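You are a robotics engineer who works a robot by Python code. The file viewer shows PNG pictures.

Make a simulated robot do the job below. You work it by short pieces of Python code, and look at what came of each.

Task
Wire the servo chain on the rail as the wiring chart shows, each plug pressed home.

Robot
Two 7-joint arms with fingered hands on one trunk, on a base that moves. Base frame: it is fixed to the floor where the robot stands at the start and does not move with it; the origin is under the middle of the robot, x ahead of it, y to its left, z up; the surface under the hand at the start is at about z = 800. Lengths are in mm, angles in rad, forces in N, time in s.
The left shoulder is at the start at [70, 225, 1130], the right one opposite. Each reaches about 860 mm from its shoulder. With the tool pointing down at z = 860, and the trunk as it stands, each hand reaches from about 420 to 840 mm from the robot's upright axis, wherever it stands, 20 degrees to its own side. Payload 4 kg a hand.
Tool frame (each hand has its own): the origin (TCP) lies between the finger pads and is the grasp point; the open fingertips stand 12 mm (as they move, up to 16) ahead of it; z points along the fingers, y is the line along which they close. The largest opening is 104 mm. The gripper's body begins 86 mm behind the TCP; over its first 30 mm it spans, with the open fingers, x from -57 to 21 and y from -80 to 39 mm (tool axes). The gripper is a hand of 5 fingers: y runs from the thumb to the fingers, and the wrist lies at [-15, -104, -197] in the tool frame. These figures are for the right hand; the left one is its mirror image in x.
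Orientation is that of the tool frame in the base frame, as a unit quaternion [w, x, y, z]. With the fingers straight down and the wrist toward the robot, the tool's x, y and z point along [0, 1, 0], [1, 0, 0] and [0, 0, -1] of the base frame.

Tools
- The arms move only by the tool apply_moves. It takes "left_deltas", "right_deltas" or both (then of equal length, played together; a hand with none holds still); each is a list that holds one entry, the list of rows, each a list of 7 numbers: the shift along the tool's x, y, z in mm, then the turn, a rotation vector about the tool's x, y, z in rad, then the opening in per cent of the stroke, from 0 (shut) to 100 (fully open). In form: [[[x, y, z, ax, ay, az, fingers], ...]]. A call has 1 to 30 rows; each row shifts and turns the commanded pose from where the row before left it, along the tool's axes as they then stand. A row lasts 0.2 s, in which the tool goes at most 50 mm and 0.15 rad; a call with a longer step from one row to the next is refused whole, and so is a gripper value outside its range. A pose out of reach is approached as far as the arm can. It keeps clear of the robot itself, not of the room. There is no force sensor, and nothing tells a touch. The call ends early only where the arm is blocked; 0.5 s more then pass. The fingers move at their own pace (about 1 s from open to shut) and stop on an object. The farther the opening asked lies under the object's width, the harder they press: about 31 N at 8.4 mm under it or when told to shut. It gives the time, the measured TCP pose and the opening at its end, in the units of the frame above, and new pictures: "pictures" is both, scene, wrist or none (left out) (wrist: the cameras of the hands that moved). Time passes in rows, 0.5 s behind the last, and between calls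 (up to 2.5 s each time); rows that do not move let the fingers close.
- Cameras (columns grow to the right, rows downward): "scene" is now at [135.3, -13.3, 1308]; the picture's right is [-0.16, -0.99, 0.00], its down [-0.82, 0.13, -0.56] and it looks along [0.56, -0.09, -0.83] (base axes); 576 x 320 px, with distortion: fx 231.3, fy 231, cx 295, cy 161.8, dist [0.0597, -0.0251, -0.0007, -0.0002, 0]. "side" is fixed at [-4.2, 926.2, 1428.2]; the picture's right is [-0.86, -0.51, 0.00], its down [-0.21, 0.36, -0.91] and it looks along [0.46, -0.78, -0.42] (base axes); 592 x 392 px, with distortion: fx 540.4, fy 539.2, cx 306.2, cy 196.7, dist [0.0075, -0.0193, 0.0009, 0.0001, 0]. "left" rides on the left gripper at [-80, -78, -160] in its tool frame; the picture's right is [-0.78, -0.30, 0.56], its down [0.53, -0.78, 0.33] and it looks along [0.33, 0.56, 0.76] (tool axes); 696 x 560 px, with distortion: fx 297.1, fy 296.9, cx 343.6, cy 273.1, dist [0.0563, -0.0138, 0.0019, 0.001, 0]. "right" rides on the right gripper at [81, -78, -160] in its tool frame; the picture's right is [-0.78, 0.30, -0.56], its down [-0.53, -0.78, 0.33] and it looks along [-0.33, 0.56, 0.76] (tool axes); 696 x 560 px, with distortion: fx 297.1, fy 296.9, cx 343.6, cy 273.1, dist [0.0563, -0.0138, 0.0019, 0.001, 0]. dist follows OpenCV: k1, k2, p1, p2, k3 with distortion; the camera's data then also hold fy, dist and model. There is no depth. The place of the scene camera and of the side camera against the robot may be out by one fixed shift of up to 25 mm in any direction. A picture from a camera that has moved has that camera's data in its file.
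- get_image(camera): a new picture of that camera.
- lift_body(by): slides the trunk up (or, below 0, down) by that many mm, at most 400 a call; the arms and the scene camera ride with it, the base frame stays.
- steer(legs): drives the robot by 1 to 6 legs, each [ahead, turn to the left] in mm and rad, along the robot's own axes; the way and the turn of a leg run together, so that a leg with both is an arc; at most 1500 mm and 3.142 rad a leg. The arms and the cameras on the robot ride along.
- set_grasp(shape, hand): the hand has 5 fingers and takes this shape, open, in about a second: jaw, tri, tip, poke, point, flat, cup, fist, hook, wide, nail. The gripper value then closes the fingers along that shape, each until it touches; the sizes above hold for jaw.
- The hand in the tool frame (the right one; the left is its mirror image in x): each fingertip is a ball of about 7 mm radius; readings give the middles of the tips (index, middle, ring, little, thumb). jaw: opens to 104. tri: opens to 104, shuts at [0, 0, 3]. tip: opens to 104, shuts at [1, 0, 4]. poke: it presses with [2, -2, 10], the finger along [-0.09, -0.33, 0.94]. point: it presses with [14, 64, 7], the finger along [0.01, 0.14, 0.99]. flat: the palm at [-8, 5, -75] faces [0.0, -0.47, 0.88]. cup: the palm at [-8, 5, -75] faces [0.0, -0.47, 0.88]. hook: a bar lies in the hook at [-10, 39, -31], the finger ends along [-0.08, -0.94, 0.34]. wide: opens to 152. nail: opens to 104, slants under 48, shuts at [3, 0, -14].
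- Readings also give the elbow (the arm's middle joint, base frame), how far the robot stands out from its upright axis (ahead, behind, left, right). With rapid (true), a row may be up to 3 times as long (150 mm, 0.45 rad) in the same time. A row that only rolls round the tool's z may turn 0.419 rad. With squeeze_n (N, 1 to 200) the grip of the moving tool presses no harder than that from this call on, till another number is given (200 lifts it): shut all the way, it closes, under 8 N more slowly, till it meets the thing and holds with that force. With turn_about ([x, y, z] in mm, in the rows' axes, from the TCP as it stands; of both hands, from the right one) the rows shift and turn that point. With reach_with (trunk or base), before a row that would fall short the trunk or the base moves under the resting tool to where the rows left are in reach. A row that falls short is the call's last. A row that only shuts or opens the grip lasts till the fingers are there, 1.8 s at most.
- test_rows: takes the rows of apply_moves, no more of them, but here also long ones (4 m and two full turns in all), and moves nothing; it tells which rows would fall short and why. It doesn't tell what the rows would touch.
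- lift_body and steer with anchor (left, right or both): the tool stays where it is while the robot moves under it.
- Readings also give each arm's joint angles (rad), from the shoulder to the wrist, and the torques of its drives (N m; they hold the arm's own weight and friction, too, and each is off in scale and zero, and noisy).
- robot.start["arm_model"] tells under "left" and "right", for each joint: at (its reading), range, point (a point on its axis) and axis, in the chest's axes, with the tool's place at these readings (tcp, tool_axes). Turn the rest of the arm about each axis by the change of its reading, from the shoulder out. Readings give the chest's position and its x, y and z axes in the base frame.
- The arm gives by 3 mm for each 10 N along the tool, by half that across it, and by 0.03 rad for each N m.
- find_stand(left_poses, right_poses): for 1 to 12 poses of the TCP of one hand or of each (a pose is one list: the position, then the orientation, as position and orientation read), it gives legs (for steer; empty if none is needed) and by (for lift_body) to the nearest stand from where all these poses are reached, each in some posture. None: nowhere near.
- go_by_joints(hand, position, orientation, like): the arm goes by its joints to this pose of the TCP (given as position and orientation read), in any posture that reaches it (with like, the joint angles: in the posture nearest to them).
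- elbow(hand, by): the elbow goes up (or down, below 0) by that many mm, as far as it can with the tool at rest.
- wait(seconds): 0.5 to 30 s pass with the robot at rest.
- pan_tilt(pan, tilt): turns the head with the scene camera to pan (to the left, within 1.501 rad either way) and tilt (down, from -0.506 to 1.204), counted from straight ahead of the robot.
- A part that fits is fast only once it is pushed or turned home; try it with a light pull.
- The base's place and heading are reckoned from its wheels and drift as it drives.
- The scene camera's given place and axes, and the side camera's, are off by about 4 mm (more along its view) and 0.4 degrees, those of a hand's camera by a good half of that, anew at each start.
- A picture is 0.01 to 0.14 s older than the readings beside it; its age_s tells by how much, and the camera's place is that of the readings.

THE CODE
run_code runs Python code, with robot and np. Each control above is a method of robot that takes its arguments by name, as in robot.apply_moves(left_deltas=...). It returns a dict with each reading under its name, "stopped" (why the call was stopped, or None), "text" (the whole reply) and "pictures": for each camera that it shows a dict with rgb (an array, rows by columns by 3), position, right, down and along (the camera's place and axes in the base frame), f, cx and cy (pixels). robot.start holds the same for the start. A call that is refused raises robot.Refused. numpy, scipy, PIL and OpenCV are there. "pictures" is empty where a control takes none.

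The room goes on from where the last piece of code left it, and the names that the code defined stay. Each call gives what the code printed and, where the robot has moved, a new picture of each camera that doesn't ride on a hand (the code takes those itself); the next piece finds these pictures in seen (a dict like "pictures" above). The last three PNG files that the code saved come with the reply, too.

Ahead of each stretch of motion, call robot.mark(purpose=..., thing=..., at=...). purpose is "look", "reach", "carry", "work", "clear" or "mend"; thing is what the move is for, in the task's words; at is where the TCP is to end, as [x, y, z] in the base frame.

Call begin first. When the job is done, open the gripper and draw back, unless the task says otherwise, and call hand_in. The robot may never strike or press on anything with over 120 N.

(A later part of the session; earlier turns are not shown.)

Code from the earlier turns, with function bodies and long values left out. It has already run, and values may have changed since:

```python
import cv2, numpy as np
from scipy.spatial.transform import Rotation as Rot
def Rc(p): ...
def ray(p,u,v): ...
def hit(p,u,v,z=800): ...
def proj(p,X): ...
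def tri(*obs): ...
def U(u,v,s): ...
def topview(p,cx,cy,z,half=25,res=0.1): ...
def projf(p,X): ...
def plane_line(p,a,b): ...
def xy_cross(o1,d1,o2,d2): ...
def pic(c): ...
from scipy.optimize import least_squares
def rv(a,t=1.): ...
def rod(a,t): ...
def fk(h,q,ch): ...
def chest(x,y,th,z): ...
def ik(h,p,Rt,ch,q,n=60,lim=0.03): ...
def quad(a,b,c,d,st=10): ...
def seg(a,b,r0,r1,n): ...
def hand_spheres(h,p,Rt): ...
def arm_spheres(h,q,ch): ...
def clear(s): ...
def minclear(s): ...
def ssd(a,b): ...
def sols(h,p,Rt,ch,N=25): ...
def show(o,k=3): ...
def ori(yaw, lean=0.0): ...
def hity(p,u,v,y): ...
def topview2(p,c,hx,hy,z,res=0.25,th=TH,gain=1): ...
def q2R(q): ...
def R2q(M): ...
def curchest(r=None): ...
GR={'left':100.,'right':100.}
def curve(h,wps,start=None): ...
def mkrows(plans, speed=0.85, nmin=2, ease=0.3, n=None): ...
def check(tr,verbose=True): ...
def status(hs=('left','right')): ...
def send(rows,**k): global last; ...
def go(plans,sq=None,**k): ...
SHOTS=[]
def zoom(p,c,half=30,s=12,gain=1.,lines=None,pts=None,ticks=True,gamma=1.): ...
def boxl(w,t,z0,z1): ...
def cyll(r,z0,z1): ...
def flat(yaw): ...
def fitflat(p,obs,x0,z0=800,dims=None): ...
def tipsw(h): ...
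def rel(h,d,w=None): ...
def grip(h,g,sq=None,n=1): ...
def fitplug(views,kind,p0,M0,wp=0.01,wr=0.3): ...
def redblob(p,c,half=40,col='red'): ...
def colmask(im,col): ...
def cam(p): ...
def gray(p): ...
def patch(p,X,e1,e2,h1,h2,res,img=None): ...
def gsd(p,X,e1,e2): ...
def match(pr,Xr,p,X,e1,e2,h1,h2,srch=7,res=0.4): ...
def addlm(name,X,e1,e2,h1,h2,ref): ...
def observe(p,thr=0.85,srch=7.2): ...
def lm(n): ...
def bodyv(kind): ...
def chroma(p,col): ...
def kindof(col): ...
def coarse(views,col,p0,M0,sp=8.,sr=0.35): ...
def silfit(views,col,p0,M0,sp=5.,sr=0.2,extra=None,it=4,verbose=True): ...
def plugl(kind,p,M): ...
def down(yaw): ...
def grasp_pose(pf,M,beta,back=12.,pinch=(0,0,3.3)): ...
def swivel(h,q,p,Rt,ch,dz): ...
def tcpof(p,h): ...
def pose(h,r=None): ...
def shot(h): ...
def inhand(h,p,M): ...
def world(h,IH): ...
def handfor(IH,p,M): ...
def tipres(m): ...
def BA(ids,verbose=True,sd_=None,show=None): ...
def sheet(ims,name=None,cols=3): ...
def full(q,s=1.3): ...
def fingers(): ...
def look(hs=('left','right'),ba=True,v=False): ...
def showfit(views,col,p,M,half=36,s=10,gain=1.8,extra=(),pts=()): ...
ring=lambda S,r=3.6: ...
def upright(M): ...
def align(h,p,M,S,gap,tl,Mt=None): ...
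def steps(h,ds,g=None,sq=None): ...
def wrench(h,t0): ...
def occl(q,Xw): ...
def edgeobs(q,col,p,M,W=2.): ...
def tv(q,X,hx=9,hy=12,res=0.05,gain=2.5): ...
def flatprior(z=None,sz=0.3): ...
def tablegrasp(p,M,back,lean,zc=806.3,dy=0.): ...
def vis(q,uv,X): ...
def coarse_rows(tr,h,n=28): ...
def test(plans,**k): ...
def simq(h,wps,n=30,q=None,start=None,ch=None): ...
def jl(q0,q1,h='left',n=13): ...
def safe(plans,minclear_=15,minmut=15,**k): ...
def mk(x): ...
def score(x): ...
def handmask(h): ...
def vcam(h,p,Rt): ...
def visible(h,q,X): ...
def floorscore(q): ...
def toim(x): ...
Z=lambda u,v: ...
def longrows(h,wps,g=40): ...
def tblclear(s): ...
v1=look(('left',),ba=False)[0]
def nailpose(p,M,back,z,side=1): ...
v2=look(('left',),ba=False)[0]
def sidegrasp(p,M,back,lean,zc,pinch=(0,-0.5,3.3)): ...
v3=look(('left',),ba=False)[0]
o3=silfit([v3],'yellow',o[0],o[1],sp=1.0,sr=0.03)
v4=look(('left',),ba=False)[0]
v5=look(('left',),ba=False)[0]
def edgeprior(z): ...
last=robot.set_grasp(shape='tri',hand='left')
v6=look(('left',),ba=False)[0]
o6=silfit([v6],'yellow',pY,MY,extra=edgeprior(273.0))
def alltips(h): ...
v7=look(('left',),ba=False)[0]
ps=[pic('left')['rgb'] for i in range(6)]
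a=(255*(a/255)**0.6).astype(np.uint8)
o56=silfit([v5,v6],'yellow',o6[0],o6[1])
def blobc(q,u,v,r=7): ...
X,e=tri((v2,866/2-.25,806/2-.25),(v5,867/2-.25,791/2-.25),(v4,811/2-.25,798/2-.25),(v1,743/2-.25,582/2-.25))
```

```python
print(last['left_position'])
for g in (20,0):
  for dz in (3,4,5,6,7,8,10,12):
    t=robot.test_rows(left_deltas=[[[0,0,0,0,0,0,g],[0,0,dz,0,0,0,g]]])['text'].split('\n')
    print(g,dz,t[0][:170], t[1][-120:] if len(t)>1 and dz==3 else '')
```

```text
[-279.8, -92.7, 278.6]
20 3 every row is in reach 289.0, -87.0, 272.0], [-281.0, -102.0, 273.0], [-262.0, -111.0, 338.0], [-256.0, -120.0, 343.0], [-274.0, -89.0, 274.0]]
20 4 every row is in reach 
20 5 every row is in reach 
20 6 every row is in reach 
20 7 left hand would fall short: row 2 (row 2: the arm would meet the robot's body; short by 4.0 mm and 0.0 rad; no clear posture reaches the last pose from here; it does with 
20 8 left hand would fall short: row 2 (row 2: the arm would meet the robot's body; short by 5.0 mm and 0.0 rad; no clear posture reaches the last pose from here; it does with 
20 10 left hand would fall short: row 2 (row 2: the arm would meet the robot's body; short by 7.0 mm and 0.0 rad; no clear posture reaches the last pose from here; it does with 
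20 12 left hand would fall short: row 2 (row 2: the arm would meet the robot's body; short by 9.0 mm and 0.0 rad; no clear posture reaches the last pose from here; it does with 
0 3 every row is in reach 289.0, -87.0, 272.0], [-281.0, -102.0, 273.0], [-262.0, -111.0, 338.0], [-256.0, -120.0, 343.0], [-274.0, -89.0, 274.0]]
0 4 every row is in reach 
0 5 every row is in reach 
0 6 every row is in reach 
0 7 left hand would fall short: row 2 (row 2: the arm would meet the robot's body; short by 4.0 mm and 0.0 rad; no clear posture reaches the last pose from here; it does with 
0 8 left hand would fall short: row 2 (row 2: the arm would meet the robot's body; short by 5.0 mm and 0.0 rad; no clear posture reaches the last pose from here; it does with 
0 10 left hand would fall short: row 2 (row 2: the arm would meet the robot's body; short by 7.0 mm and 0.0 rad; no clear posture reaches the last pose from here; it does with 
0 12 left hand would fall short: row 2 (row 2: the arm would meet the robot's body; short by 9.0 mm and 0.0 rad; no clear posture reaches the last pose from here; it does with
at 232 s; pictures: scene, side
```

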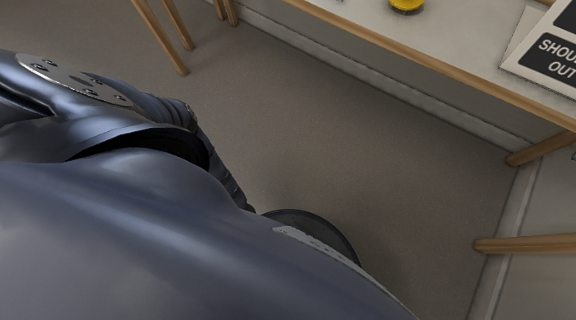

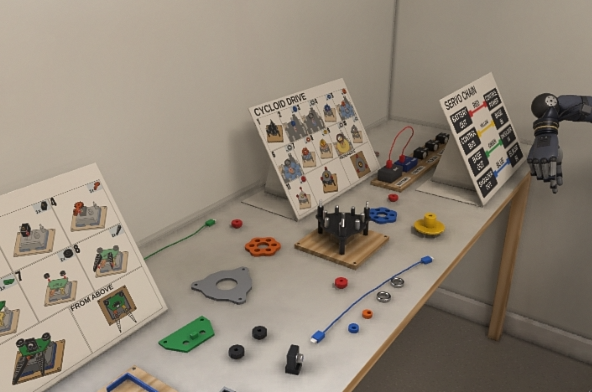

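```python
def rect(q,X,half=9,res=0.15):
    t=np.arange(-half,half+1e-6,res); xx,yy=np.meshgrid(t,t)
    Pw=np.stack([X[0]+xx,X[1]+yy,np.full_like(xx,X[2])],-1).reshape(-1,3)
    uv=np.array(projf(q,Pw)).reshape(len(t),len(t),2).astype(np.float32)
    return cv2.remap(q['rgb'].astype(np.float32).mean(2),uv[...,0],uv[...,1],cv2.INTER_CUBIC),t
VS=[v1,v2,v3,v4,v5,v6,v7]
Cb=np.array([-301.9,-264.4]); 
SC={a:np.array([*(Cb+232*np.array([np.cos(np.radians(a)-0.0955),np.sin(np.radians(a)-0.0955)])),263.]) for a in (60,90,120,150)}
rowsim=[];OBS=[]
for a,X in SC.items():
    ims=[]
    for k,q in enumerate(VS):
        I,t=rect(q,X,12); J=cv2.GaussianBlur(I,(0,0),3)-cv2.GaussianBlur(I,(0,0),25)
        xx,yy=np.meshgrid(t[40:-40],t[40:-40]); rr=np.hypot(xx,yy)
        T=(-np.exp(-((rr-3.9)/0.8)**2)-0.8*np.exp(-(rr/1.6)**2)+0.6*np.exp(-((rr-2.6)/0.6)**2)).astype(np.float32)
        m=cv2.matchTemplate(J,T,cv2.TM_CCOEFF_NORMED); j,i=np.unravel_index(m.argmax(),m.shape)
        c=np.array([X[0]+t[i+(len(t)-80)//2],X[1]+t[j+(len(t)-80)//2],X[2]])
        im=np.clip((I-I.mean())*5+128,0,255).astype(np.uint8); im=cv2.cvtColor(im,cv2.COLOR_GRAY2RGB)
        cv2.circle(im,(int(i+(len(t)-80)//2),int(j+(len(t)-80)//2)),2,(255,0,0),-1); cv2.putText(im,'%.2f'%m.max(),(2,14),0,0.5,(255,255,0))
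        ims.append(im)
        if m.max()>0.55: OBS.append((k,a,projf(q,c[None])[0]))
    rowsim.append(np.hstack(ims))
toim(np.vstack(rowsim)).save('z.png')
names=list(SC)
def resf(x):
    z0=x[0]; XY=x[1:9].reshape(4,2); D=x[9:].reshape(len(VS),6); r=[]
    for k,a,uv in OBS:
        q=dict(VS[k]); Rm=Rot.from_rotvec(D[k,3:]).as_matrix(); tc=VS[k]['tcp'][0]
        q['position']=tc+Rm@(np.array(q['position'])-tc)+D[k,:3]
        for n in ('right','down','along'): q[n]=Rm@np.array(q[n])
        r+=list((projf(q,np.array([[*XY[names.index(a)],z0]]))[0]-uv)/0.3)
    return np.r_[r,(D[:,:3]/0.8).ravel(),(D[:,3:]/0.002).ravel()]
x0=np.r_[263,np.array([SC[a][:2] for a in names]).ravel(),np.zeros(6*len(VS))]
s_=least_squares(resf,x0); cov=np.linalg.inv(s_.jac.T@s_.jac)
print(len(OBS),s_.cost,s_.x[0],np.sqrt(cov[0,0])); print(np.round(s_.x[9:].reshape(-1,6)[:,:3],1)); print(np.linalg.norm(s_.x[1:9].reshape(4,2)-Cb,axis=1))
```

```text
Traceback (most recent call last):
  File "code119", line 35, in <module>
    s_=least_squares(resf,x0); cov=np.linalg.inv(s_.jac.T@s_.jac)
                                   ~~~~~~~~~~~~~^^^^^^^^^^^^^^^^^
numpy.linalg.LinAlgError: Singular matrix
at 232 s; pictures: z.png
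```

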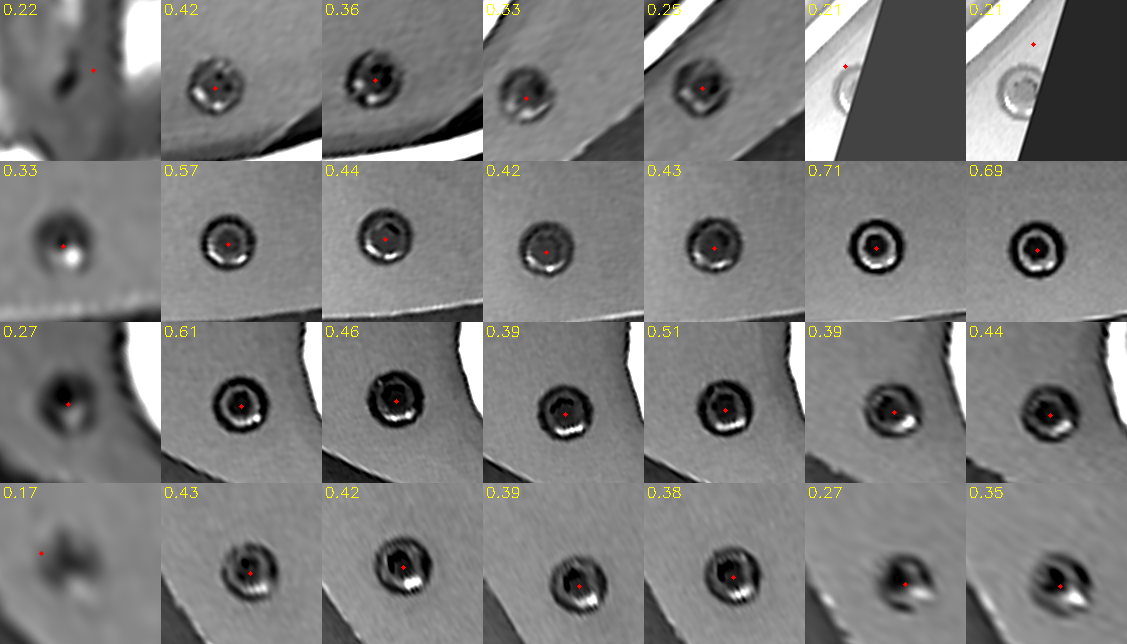

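```python
OBS=[]
for a,X in SC.items():
    for k,q in enumerate(VS):
        I,t=rect(q,X,12); J=cv2.GaussianBlur(I,(0,0),3)-cv2.GaussianBlur(I,(0,0),25)
        m=cv2.matchTemplate(J,T,cv2.TM_CCOEFF_NORMED); j,i=np.unravel_index(m.argmax(),m.shape)
        c=np.array([X[0]+t[i+(len(t)-80)//2],X[1]+t[j+(len(t)-80)//2],X[2]])
        if m.max()>0.24: OBS.append((k,a,projf(q,c[None])[0]))
s_=least_squares(resf,x0); cov=np.linalg.inv(s_.jac.T@s_.jac)
print(len(OBS),s_.cost,s_.x[0],np.sqrt(cov[0,0])); DD=s_.x[9:].reshape(-1,6); print(np.round(DD[:,:3],1)); print(np.linalg.norm(s_.x[1:9].reshape(4,2)-Cb,axis=1))
def adj(k):
    q=dict(VS[k]); Rm=Rot.from_rotvec(DD[k,3:]).as_matrix(); tc=VS[k]['tcp'][0]
    q['position']=tc+Rm@(np.array(q['position'])-tc)+DD[k,:3]
    for n in ('right','down','along'): q[n]=Rm@np.array(q[n])
    return q
o56=silfit([adj(4),adj(5)],'yellow',o6[0],o6[1])
o123=silfit([adj(0),adj(1),adj(2)],'yellow',o3[0],o3[1])
print('tcp now',v7['tcp'][0]+DD[6,:3])
# present plug pose from hand-picked corners
Zp=lambda u,v:np.array([300+(u+0.5)/12-0.5,270+(v+0.5)/12-0.5])
M_=o56[1]; print(np.round(M_,2))
cor=[((7.05,4.4,0),(812,828)),((7.05,-4.4,0),(748,690)),((-7.05,-4.4,0),(822,618)),((-7.05,4.4,0),(880,772)),((4.7,-2,0),(783,705)),((4.7,2,0),(812,762)),((4.7,-2,7),(876,655)),((4.7,2,7),(908,714)),((-4.7,-2,7),(932,618)),((-4.7,2,7),(960,674))]
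q7=adj(6); z0=o56[0][2]-7.05
def rf(x):
    M=Rot.from_rotvec(x[3:]).as_matrix()@M_; Pw=x[:3]+np.array([c for c,_ in cor])@M.T
    r=(np.array(projf(q7,Pw))-np.array([Zp(*u) for _,u in cor])).ravel()/0.5
    low=min((x[:3]+M@np.array([sx*7.05,sy*4.4,0]))[2] for sx in(-1,1) for sy in(-1,1))
    return np.r_[r,(low-z0)/0.3,M[2,2]/0.05]
s2=least_squares(rf,np.r_[o56[0],0,0,0]); Mn=Rot.from_rotvec(s2.x[3:]).as_matrix()@M_; pn=s2.x[:3]
print(pn,np.round(Mn,2),s2.cost,'roll',np.degrees(np.arccos(Mn[2,0])))
for i in (0,1,4):
    t=v7['tcp'][0]+DD[6,:3]+v7['tcp'][1]@np.array(last['left_fingertips'][i]); print(np.round(Mn.T@(t-pn),1),np.round(t,1))
```

```text
24 6.649936561285984 261.5647831182779 1.0253251348480437
[[ 0.5  0.1 -0.3]
 [-0.2  0.2  0. ]
 [ 0.5  0.9 -0.8]
 [-0.4 -0.3  0.9]
 [-0.5 -0.3 -0.5]
 [-0.  -0.1  0.7]
 [ 0.1 -0.6 -0. ]]
[230.8 232.2 232.7 232.5]
n [47, 52] rms 0.21 front [-286.3  -83.8  268.6] axis [-0.436, 0.9, -0.002] w [0.014, 0.008, 1.0] sd [0.05, 0.1, 0.12] [0.9 0.5 0.3]
n [30, 70, 72] rms 0.26 front [-292.2  -82.6  268.7] axis [-0.926, 0.377, -0.031] w [-0.019, 0.035, 0.999] sd [0.11, 0.16, 0.27] [0.5 0.9 0.5]
tcp now [-280.1  -91.6  279.5]
[[ 0.   0.9 -0.4]
 [ 0.   0.4  0.9]
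 [ 1.  -0.  -0. ]]
[-282.7  -81.   269.8] [[ 0.4  0.8 -0.4]
 [ 0.2  0.3  0.9]
 [ 0.9 -0.4 -0. ]] 16.77185531060029 roll 26.307596279644464
[  1.3 -11.1  -3.3] [-290.1  -87.5  275.9]
[  2.3 -10.2 -18.6] [-282.9 -101.1  276.9]
[  9.1   2.  -10.5] [-273.3  -88.2  277.4]
at 232 s; pictures: none, as the robot has not moved
```

```python
fy=-o56[1][:,1].copy(); fy[2]=0; print(fy, pose('left')[1][:,1])
up=np.array([0,0,1.])
steps('left',[fy*2.2+up*0.8,fy*2.2+up*1.2,fy*2.0+up*2.0,up*3.5])
v8=look(('left',),ba=False)[0]
grip('left',20)
v9=look(('left',),ba=False)[0]
sheet([zoom(q,np.array([-283.,-88,270]),half=50,s=9,gain=1.5) for q in (v8,v9)],'fit.png',cols=2)
```

```text
[-0.9 -0.4  0. ] [-0.9 -0.4 -0. ]
left moved [-6.4 -4.2  6.5] asked [-5.8 -2.8  7.5] rot [-0.1  0.1  0. ] tq [2.62, 3.91, 0.95, 3.63, 0.38, -0.07, 0.17] tips [-7.9, 4.8, 2.6] [0.3, -4.4, 2.3]
left opening 20.6 [-8.6, 16.8, 3.9] [0.0, -17.7, 3.1] [-286.1, -94.9, 285.8]
at 235 s; pictures: scene, side, fit.png
```

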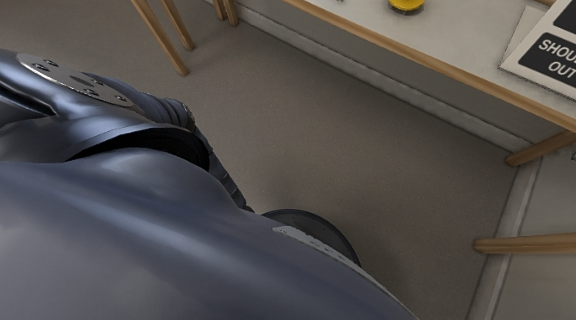

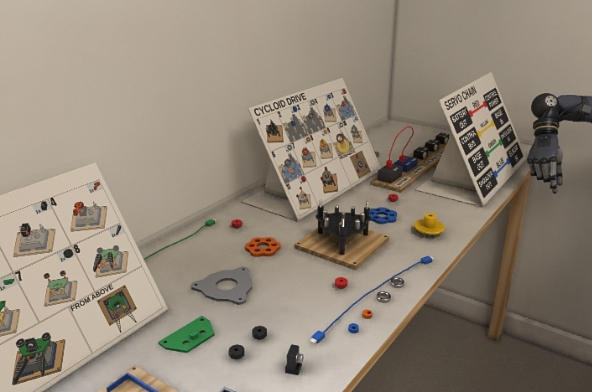

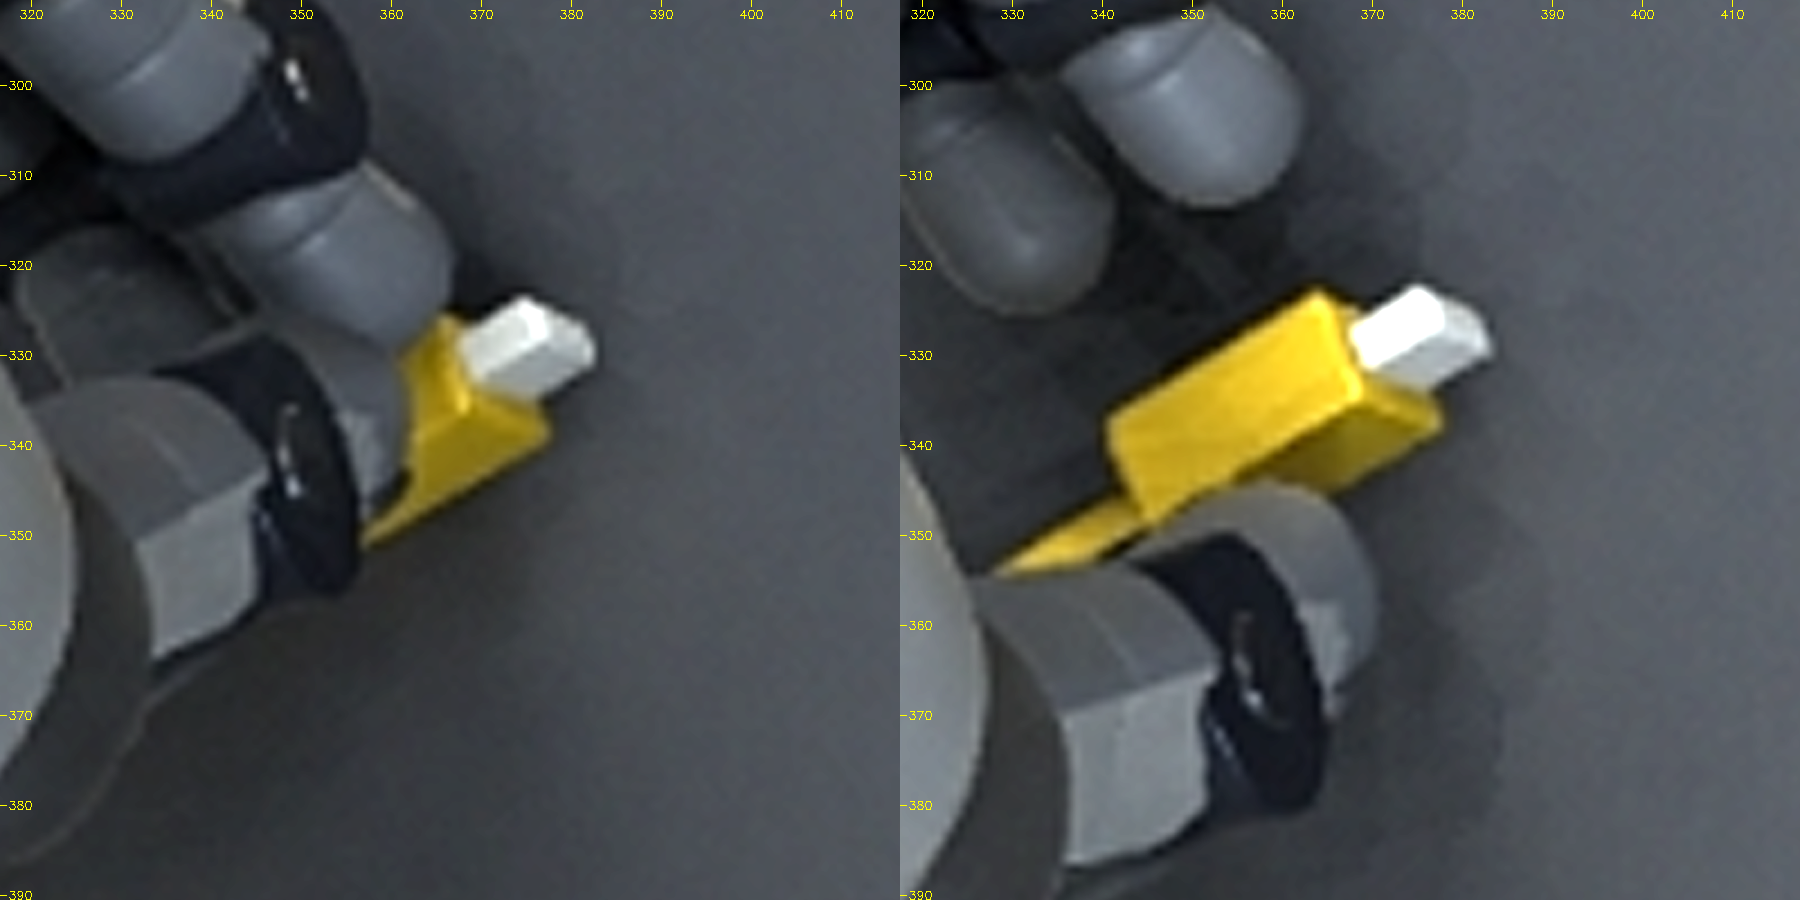

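```python
def addview(q):
    global s_,DD,x0
    VS.append(q); k=len(VS)-1
    for a,X in SC.items():
        I,t=rect(q,X,12); J=cv2.GaussianBlur(I,(0,0),3)-cv2.GaussianBlur(I,(0,0),25)
        m=cv2.matchTemplate(J,T,cv2.TM_CCOEFF_NORMED); j,i=np.unravel_index(m.argmax(),m.shape)
        c=np.array([X[0]+t[i+(len(t)-80)//2],X[1]+t[j+(len(t)-80)//2],X[2]])
        if m.max()>0.26: OBS.append((k,a,projf(q,c[None])[0]))
    s_=least_squares(resf,np.r_[s_.x,np.zeros(6)]); DD=s_.x[9:].reshape(-1,6)
    print('z0',round(s_.x[0],2),'cost',round(s_.cost,1),'adj',np.round(DD[k,:3],1))
    return adj(k),q['tcp'][0]+DD[k,:3]
q9,tc=addview(v9)
o9=silfit([q9],'yellow',o56[0],o56[1],extra=edgeprior(s_.x[0]+7.05))
R_=v9['tcp'][1]
tp=[tc+R_@np.array(last['left_fingertips'][i]) for i in (0,1,4)]
for t_ in tp: print(np.round(o9[1].T@(t_-o9[0]),1),np.round(t_,1))
for dz in (11,12,13,14,15,16,20):
    t_=robot.test_rows(left_deltas=[[[0,0,dz,0,0,0,20]]])['text'].split('\n'); print(dz,t_[0][:120])
```

```text
z0 261.52 cost 7.4 adj [0.1 0.6 0.1]
n [13] rms 0.19 front [-284.2  -83.5  268.6] axis [-0.32, 0.947, -0.002] w [-0.004, 0.001, 1.0] sd [0.3, 0.32, 0.41] [0.6 0.5 2.4]
[ 13.7 -23.5  -3.8] [-305.4  -94.7  282.2]
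[ 13.7 -22.8 -21.4] [-299.  -111.1  282.2]
[14.4 11.8 -7.7] [-270.6  -87.   283.1]
11 every row is in reach
12 left hand would fall short: row 1 (row 1: the arm would meet the robot's body; short by 3.0 mm and 0.0 rad; no clear pos
13 left hand would fall short: row 1 (row 1: the arm would meet the robot's body; short by 3.0 mm and 0.0 rad; no clear pos
14 left hand would fall short: row 1 (row 1: the arm would meet the robot's body; short by 4.0 mm and 0.0 rad; no clear pos
15 left hand would fall short: row 1 (row 1: the arm would meet the robot's body; short by 6.0 mm and 0.0 rad; no clear pos
16 left hand would fall short: row 1 (row 1: the arm would meet the robot's body; short by 6.0 mm and 0.0 rad; no clear pos
20 left hand would fall short: row 1 (row 1: the arm would meet the robot's body; short by 10.0 mm and 0.0 rad; no clear po
at 235 s; pictures: scene, side
```

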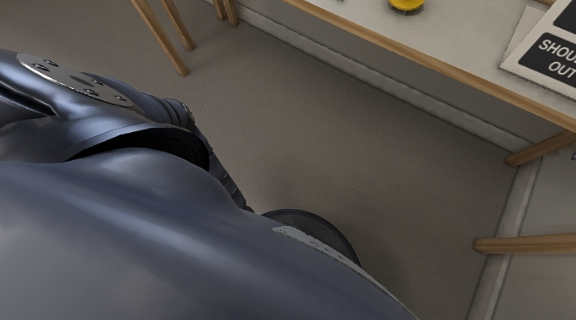

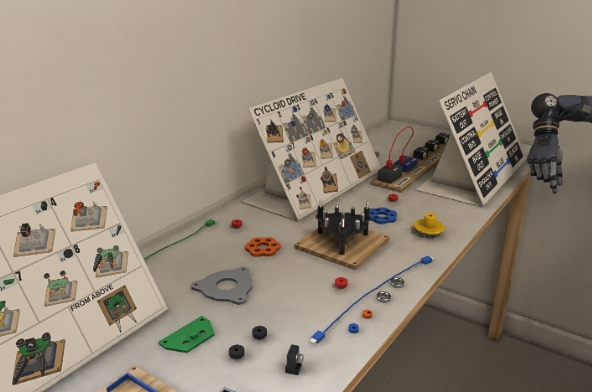

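```python
a=hit(q9,346,343,275.6); b=hit(q9,366.5,328.5,275.6); yw=np.arctan2(b[1]-a[1],b[0]-a[0]); p0=b.copy(); p0[2]=268.6
M0=flat(yw)@Rot.from_rotvec([0,0,np.pi/2]).as_matrix()
o9=silfit([q9],'yellow',p0,M0,extra=edgeprior(s_.x[0]+7.05),it=6)
for t_ in tp: print(np.round(o9[1].T@(t_-o9[0]),1),np.round(t_,1))
sheet(showfit([q9],'yellow',o9[0],o9[1],half=50,s=10,gain=1.3,pts=tp),'fit.png',cols=1)
for ax_ in (0,0.03,0.06,-0.03):
  for dz in (11,11.5,12,12.5,13):
    t_=robot.test_rows(left_deltas=[[[0,0,dz-2,ax_,0,0,20],[0,0,1,0,0,0,20],[0,0,1,0,0,0,20]]])['text'].split('\n'); print(ax_,dz,t_[0][:110])
```

```text
n [57] rms 0.22 front [-289.8  -85.7  268.6] axis [-0.433, 0.901, 0.001] w [0.011, 0.004, 1.0] sd [0.09, 0.24, 0.37] [0.5 0.4 0.5]
[ 13.4 -18.   -1.3] [-305.4  -94.7  282.2]
[ 13.5 -19.4 -18.8] [-299.  -111.1  282.2]
[14.7 16.6 -9.5] [-270.6  -87.   283.1]
0 11 every row is in reach
0 11.5 every row is in reach
0 12 every row is in reach
0 12.5 every row is in reach
0 13 every row is in reach
0.03 11 every row is in reach
0.03 11.5 every row is in reach
0.03 12 every row is in reach
0.03 12.5 every row is in reach
0.03 13 every row is in reach
0.06 11 every row is in reach
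0.06 11.5 every row is in reach
0.06 12 every row is in reach
0.06 12.5 every row is in reach
0.06 13 every row is in reach
-0.03 11 every row is in reach
-0.03 11.5 every row is in reach
-0.03 12 every row is in reach
-0.03 12.5 every row is in reach
-0.03 13 every row is in reach
at 235 s; pictures: scene, side, fit.png
```

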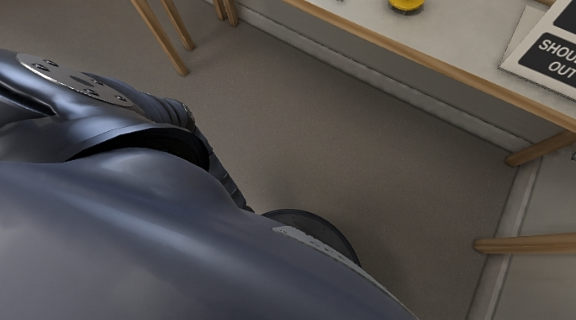

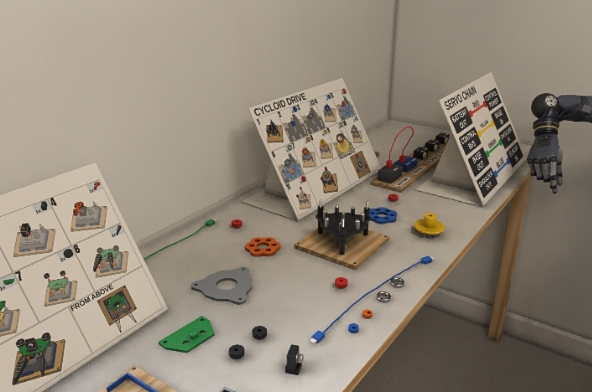

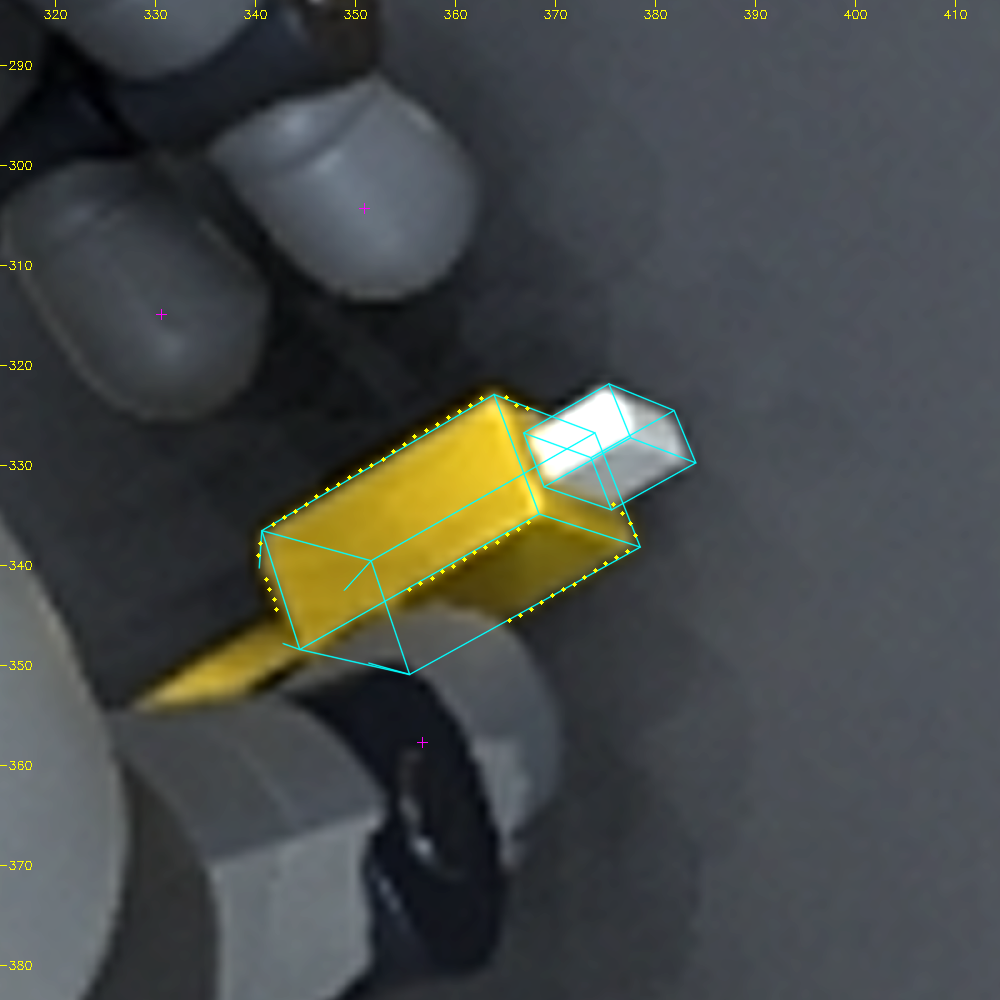

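```python
robot.mark(purpose='mend',thing='yellow cable (pick it up from the base top)',at=[-285.,-95.,274.])
M_=o9[1]; d=M_[:,1]*1.0-M_[:,2]*0.7; d[2]=0
steps('left',[d-up*6,-up*4,-up*1.5,-up*1.0])
print(last['stopped'],last['left_position'])
v10=look(('left',),ba=False)[0]
q10,tc=addview(v10)
o10=silfit([q10],'yellow',o9[0],o9[1],extra=edgeprior(s_.x[0]+7.05),it=6)
R_=v10['tcp'][1]
tp=[tc+R_@np.array(last['left_fingertips'][i]) for i in (0,1,4)]
for t_ in tp: print(np.round(o10[1].T@(t_-o10[0]),1),np.round(t_,1))
sheet(showfit([q10],'yellow',o10[0],o10[1],half=50,s=10,gain=1.3,pts=tp),'fit.png',cols=1)
```

```text
left moved [ 2.8  1.1 -9.2] asked [  1.2  -0.2 -12.5] rot [0.1 0.1 0.1] tq [2.48, 3.02, 0.86, 3.31, 0.34, -0.08, 0.18] tips [-8.6, 16.8, 3.9] [0.0, -17.7, 3.1]
None [-283.9, -95.2, 276.0]
z0 261.23 cost 8.4 adj [-0.9 -0.3 -0.1]
n [82] rms 0.25 front [-289.6  -85.9  268.5] axis [-0.455, 0.89, -0.003] w [0.015, 0.012, 1.0] sd [0.08, 0.24, 0.36] [0.5 0.3 0.4]
[  4.  -16.4  -1.2] [-303.5  -94.4  272.8]
[  3.9 -18.2 -18.7] [-297.2 -110.8  272.9]
[  5.5  18.  -10.2] [-268.8  -86.7  273.7]
at 236 s; pictures: scene, side, fit.png
```

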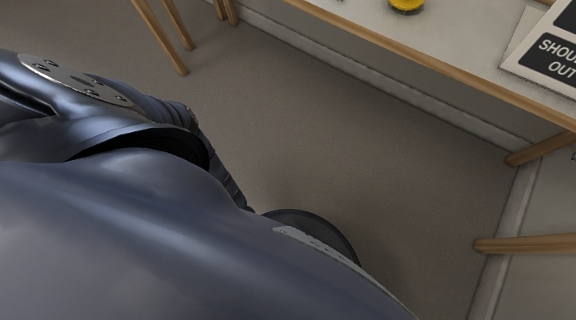

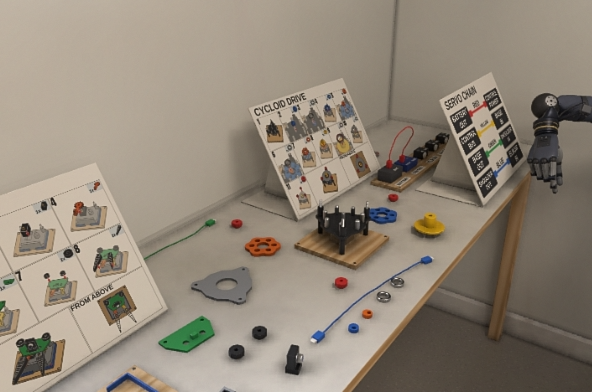

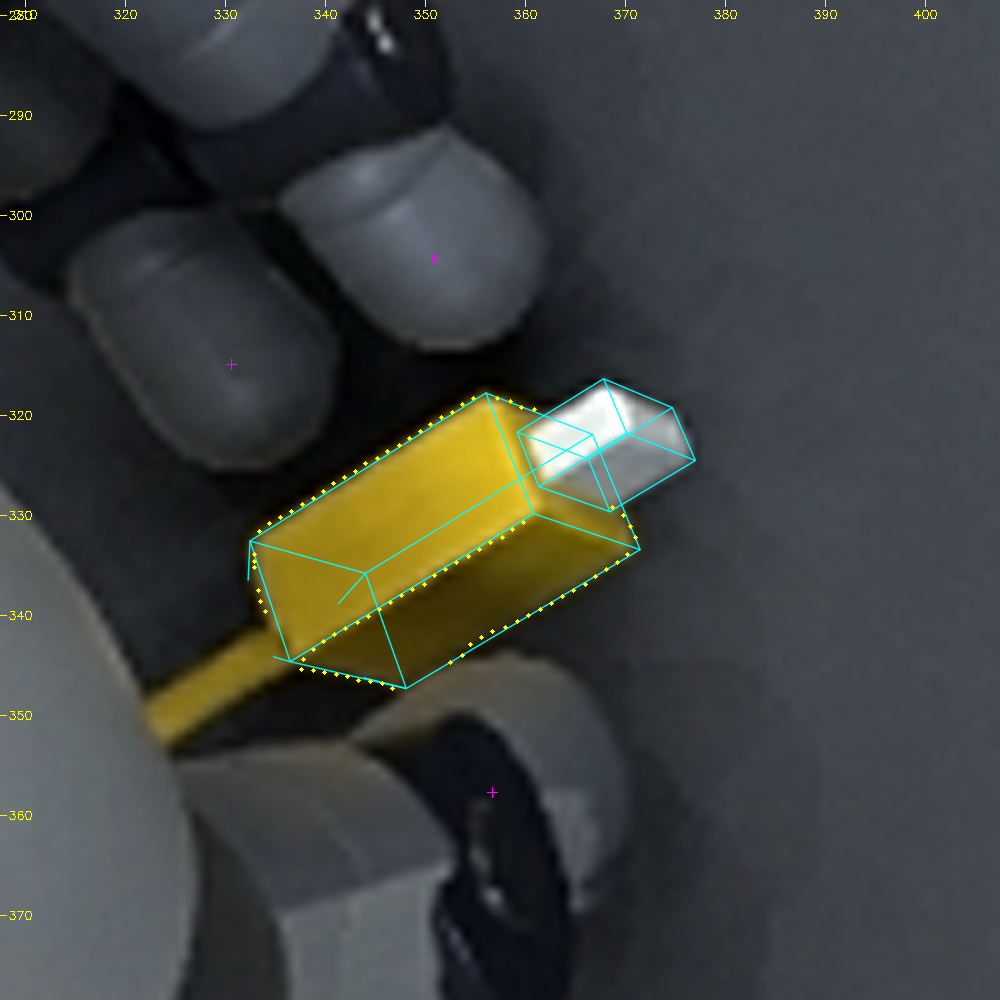

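```python
M_=o10[1]; d=-M_[:,1]*0.3-M_[:,2]*0.7; d[2]=0
p_,R_=pose('left'); dl=R_.T@d
send({'left_deltas':[[[float(dl[0]),float(dl[1]),0,0,0,0,11],[0,0,0,0,0,0,11]]]}) if False else None
rows=[[float(dl[0]),float(dl[1]),0.,0.,0.,0.,11.],[0.,0.,0.,0.,0.,0.,11.]]
last=robot.apply_moves(left_deltas=[rows]); GR['left']=11
print(last['left_position'],last['left_fingertips'])
for ax_ in (0,0.04,-0.04):
    t_=robot.test_rows(left_deltas=[[[0,0,8,ax_,0,0,11]]])['text'].split('\n'); print(ax_,t_[0][:110],t_[1][-130:])
v11=look(('left',),ba=False)[0]
q11,tc=addview(v11)
o11=silfit([q11],'yellow',o10[0],o10[1],extra=edgeprior(s_.x[0]+7.05),it=6)
R_=v11['tcp'][1]
tp=[tc+R_@np.array(last['left_fingertips'][i]) for i in (0,1,4)]
for t_ in tp: print(np.round(o11[1].T@(t_-o11[0]),1),np.round(t_,1))
sheet(showfit([q11],'yellow',o11[0],o11[1],half=50,s=10,gain=1.3,pts=tp),'fit.png',cols=1)
```

```text
[-283.7, -95.3, 275.9] [[-7.7, 11.7, 2.1], [8.9, 10.8, 3.3], [24.8, -7.0, -58.4], [35.8, -8.4, -64.2], [0.1, -11.1, 2.2]]
0 left hand would fall short: row 1 (row 1: the arm would meet the robot's body; short by 8.0 mm and 0.0 rad; no rame): [[-299.0, -93.0, 265.0], [-291.0, -109.0, 266.0], [-267.0, -115.0, 325.0], [-261.0, -124.0, 331.0], [-272.0, -90.0, 267.0]]
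0.04 left hand would fall short: row 1 (row 1: the arm would meet the robot's body; short by 8.0 mm and 0.035 rad;  rame): [[-300.0, -93.0, 264.0], [-292.0, -109.0, 264.0], [-269.0, -116.0, 325.0], [-263.0, -126.0, 331.0], [-271.0, -89.0, 266.0]]
-0.04 left hand would fall short: row 1 (row 1: the arm would meet the robot's body; short by 8.0 mm and 0.035 rad;  rame): [[-300.0, -93.0, 265.0], [-292.0, -109.0, 265.0], [-265.0, -114.0, 324.0], [-258.0, -124.0, 330.0], [-272.0, -89.0, 265.0]]
z0 261.02 cost 9.0 adj [-0.8 -0.2 -0.1]
n [44] rms 0.19 front [-289.1  -85.9  267.9] axis [-0.434, 0.901, 0.001] w [0.012, 0.005, 1.0] sd [0.1, 0.25, 0.36] [0.5 0.4 0.6]
[  6.5 -11.4  -2.4] [-298.3  -93.   274.5]
[  5.3 -10.3 -19. ] [-290.  -107.5  273.4]
[ 6.7 11.5 -9.9] [-274.4  -89.8  274.5]
at 237 s; pictures: scene, side, fit.png
```

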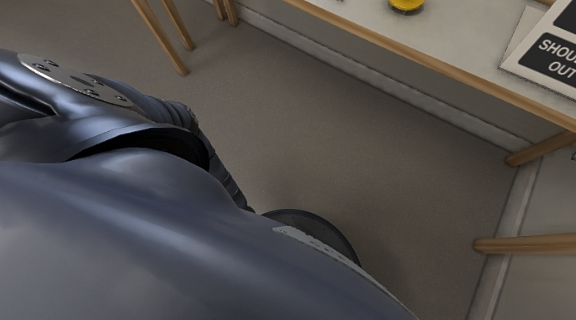

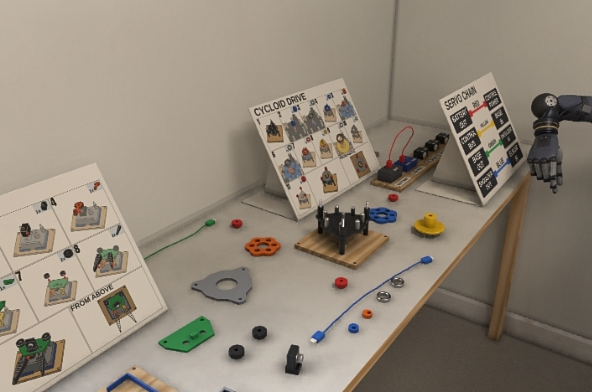

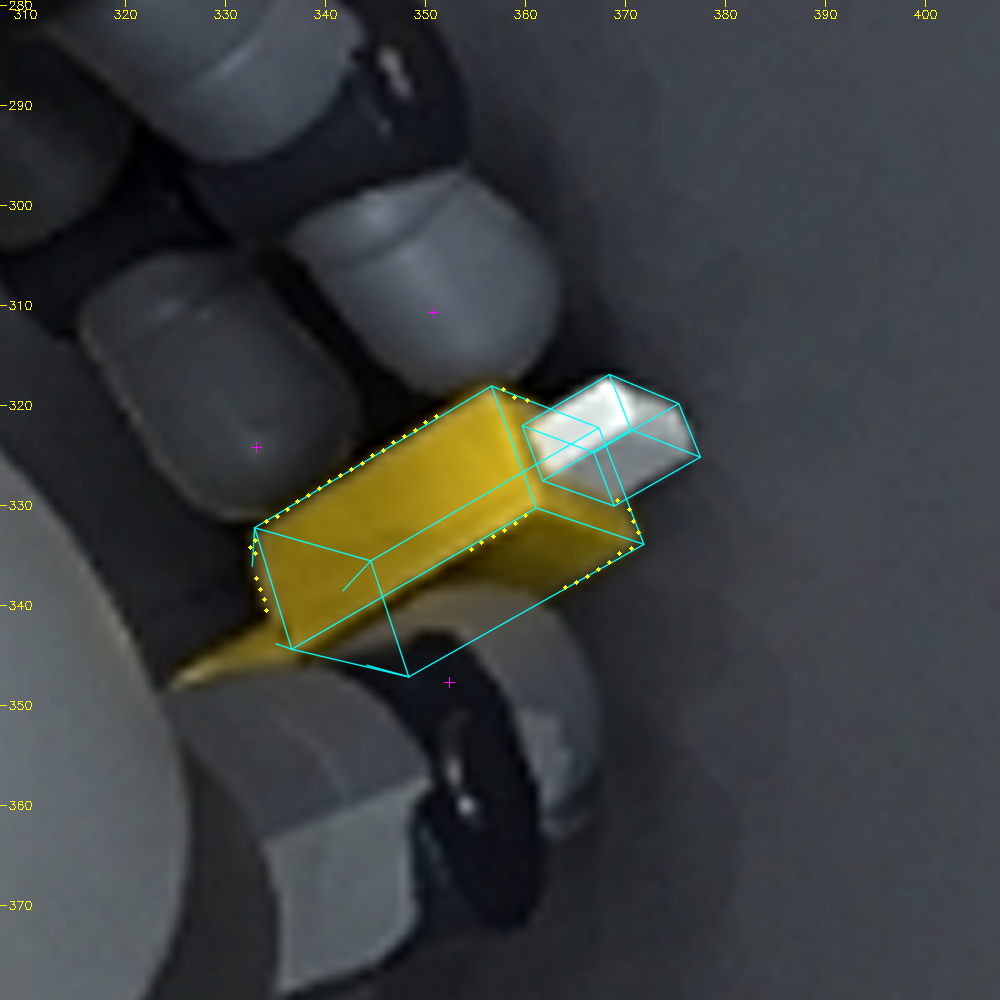

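```python
grip('left',0,3)
print(last['left_fingertips'],last['left_opening'])
v12=look(('left',),ba=False)[0]
q12,tc=addview(v12)
o12=silfit([q12],'yellow',o11[0],o11[1],sp=1.0,sr=0.1,it=6)
R_=v12['tcp'][1]
tp=[tc+R_@np.array(last['left_fingertips'][i]) for i in (0,1,4)]
for t_ in tp: print(np.round(o12[1].T@(t_-o12[0]),1),np.round(t_,1))
sheet(showfit([q12],'yellow',o12[0],o12[1],half=40,s=12,gain=1.3,pts=tp),'fit.png',cols=1)
```

```text
left opening 4.0 [-9.1, 9.6, 4.1] [0.2, -10.7, 2.9] [-283.6, -95.1, 275.8]
[[-9.1, 9.6, 4.1], [9.3, 10.1, 3.9], [24.9, -6.9, -58.8], [37.6, -7.6, -65.8], [0.2, -10.7, 2.9]] 4.0
z0 260.9 cost 9.8 adj [-0.6 -0.1 -0.2]
n [33] rms 0.26 front [-288.   -85.6  268.9] axis [-0.432, 0.897, 0.092] w [-0.01, -0.107, 0.994] sd [0.19, 0.45, 0.75] [2.7 2.  1.8]
[ 4.1 -9.8 -0.4] [-296.7  -90.6  272.4]
[  6.   -9.9 -18.7] [-289.  -107.3  272.6]
[ 5.  10.7 -9.3] [-274.4  -89.8  273.6]
at 238 s; pictures: scene, side, fit.png
```

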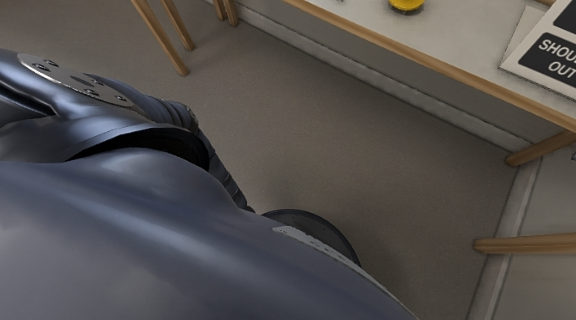

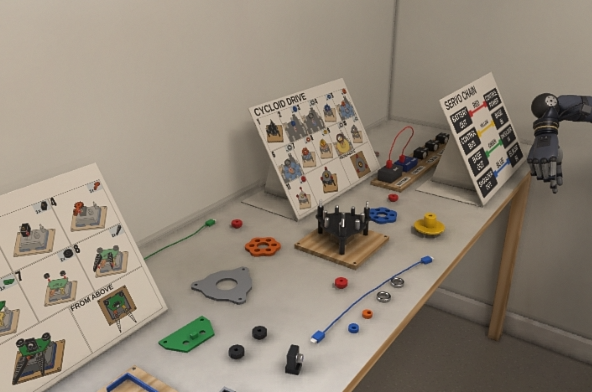

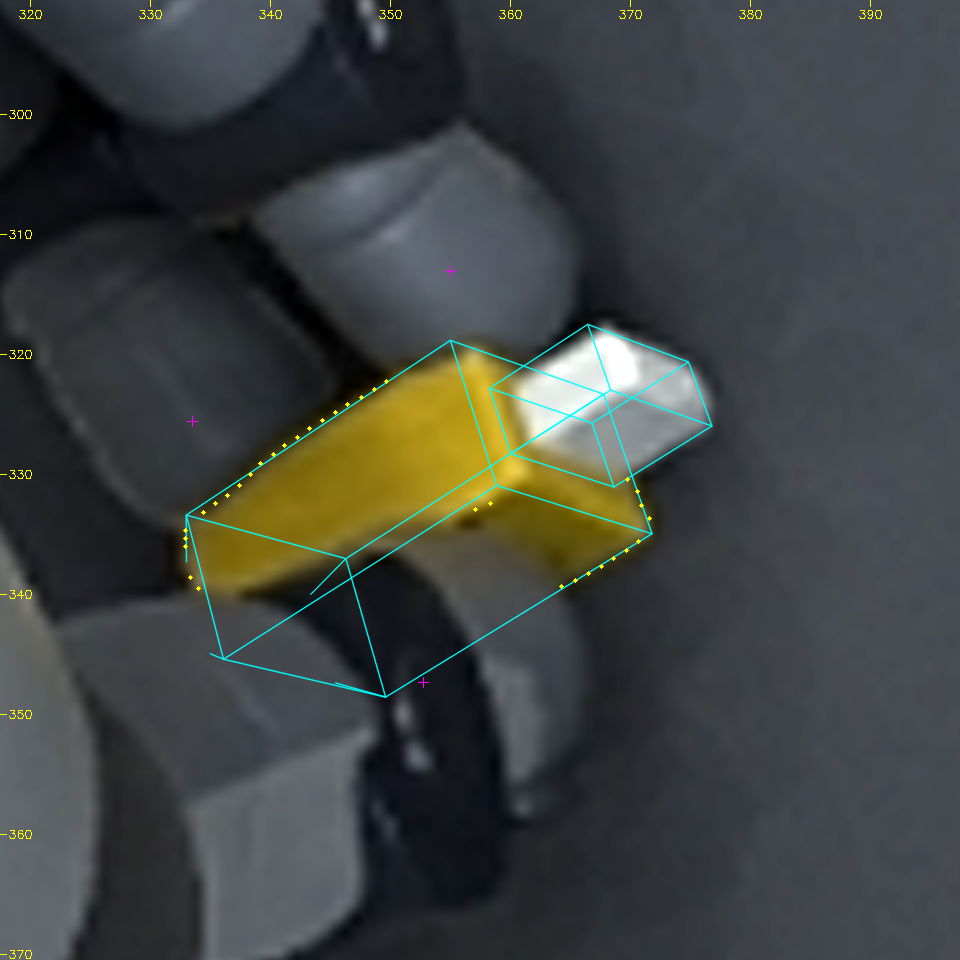

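```python
robot.mark(purpose='carry',thing='yellow cable',at=[-284.,-95.,316.])
r0=pic('left')['rgb']
steps('left',[up*5,up*8,up*12,up*10,up*5])
print(last['left_fingertips'])
r1=pic('left')['rgb']; v13=look(('left',),ba=False)[0]
def crop(r,s=10,box=(295,365,320,390),g=0.65):
    a=r[box[0]:box[1],box[2]:box[3]].astype(float); a=(255*(a/255)**g).astype(np.uint8)
    return cv2.resize(a,None,fx=s,fy=s,interpolation=cv2.INTER_CUBIC)
toim(np.hstack([crop(r0),crop(r1)])).save('z.png')
toim(full(v13,1.5)).save('l.png')
```

```text
left moved [-1.5 -2.  40.1] asked [ 0.  0. 40.] rot [ 0.1 -0.1 -0. ] tq [2.51, 4.07, 0.89, 4.03, 0.31, -0.02, 0.24] tips [-9.1, 9.6, 4.1] [0.2, -10.7, 2.9]
[[-9.1, 9.6, 4.1], [8.1, 9.6, 3.7], [24.7, -5.8, -60.7], [36.7, -7.3, -66.7], [0.2, -10.7, 2.9]]
at 240 s; pictures: scene, side, z.png, l.png
```

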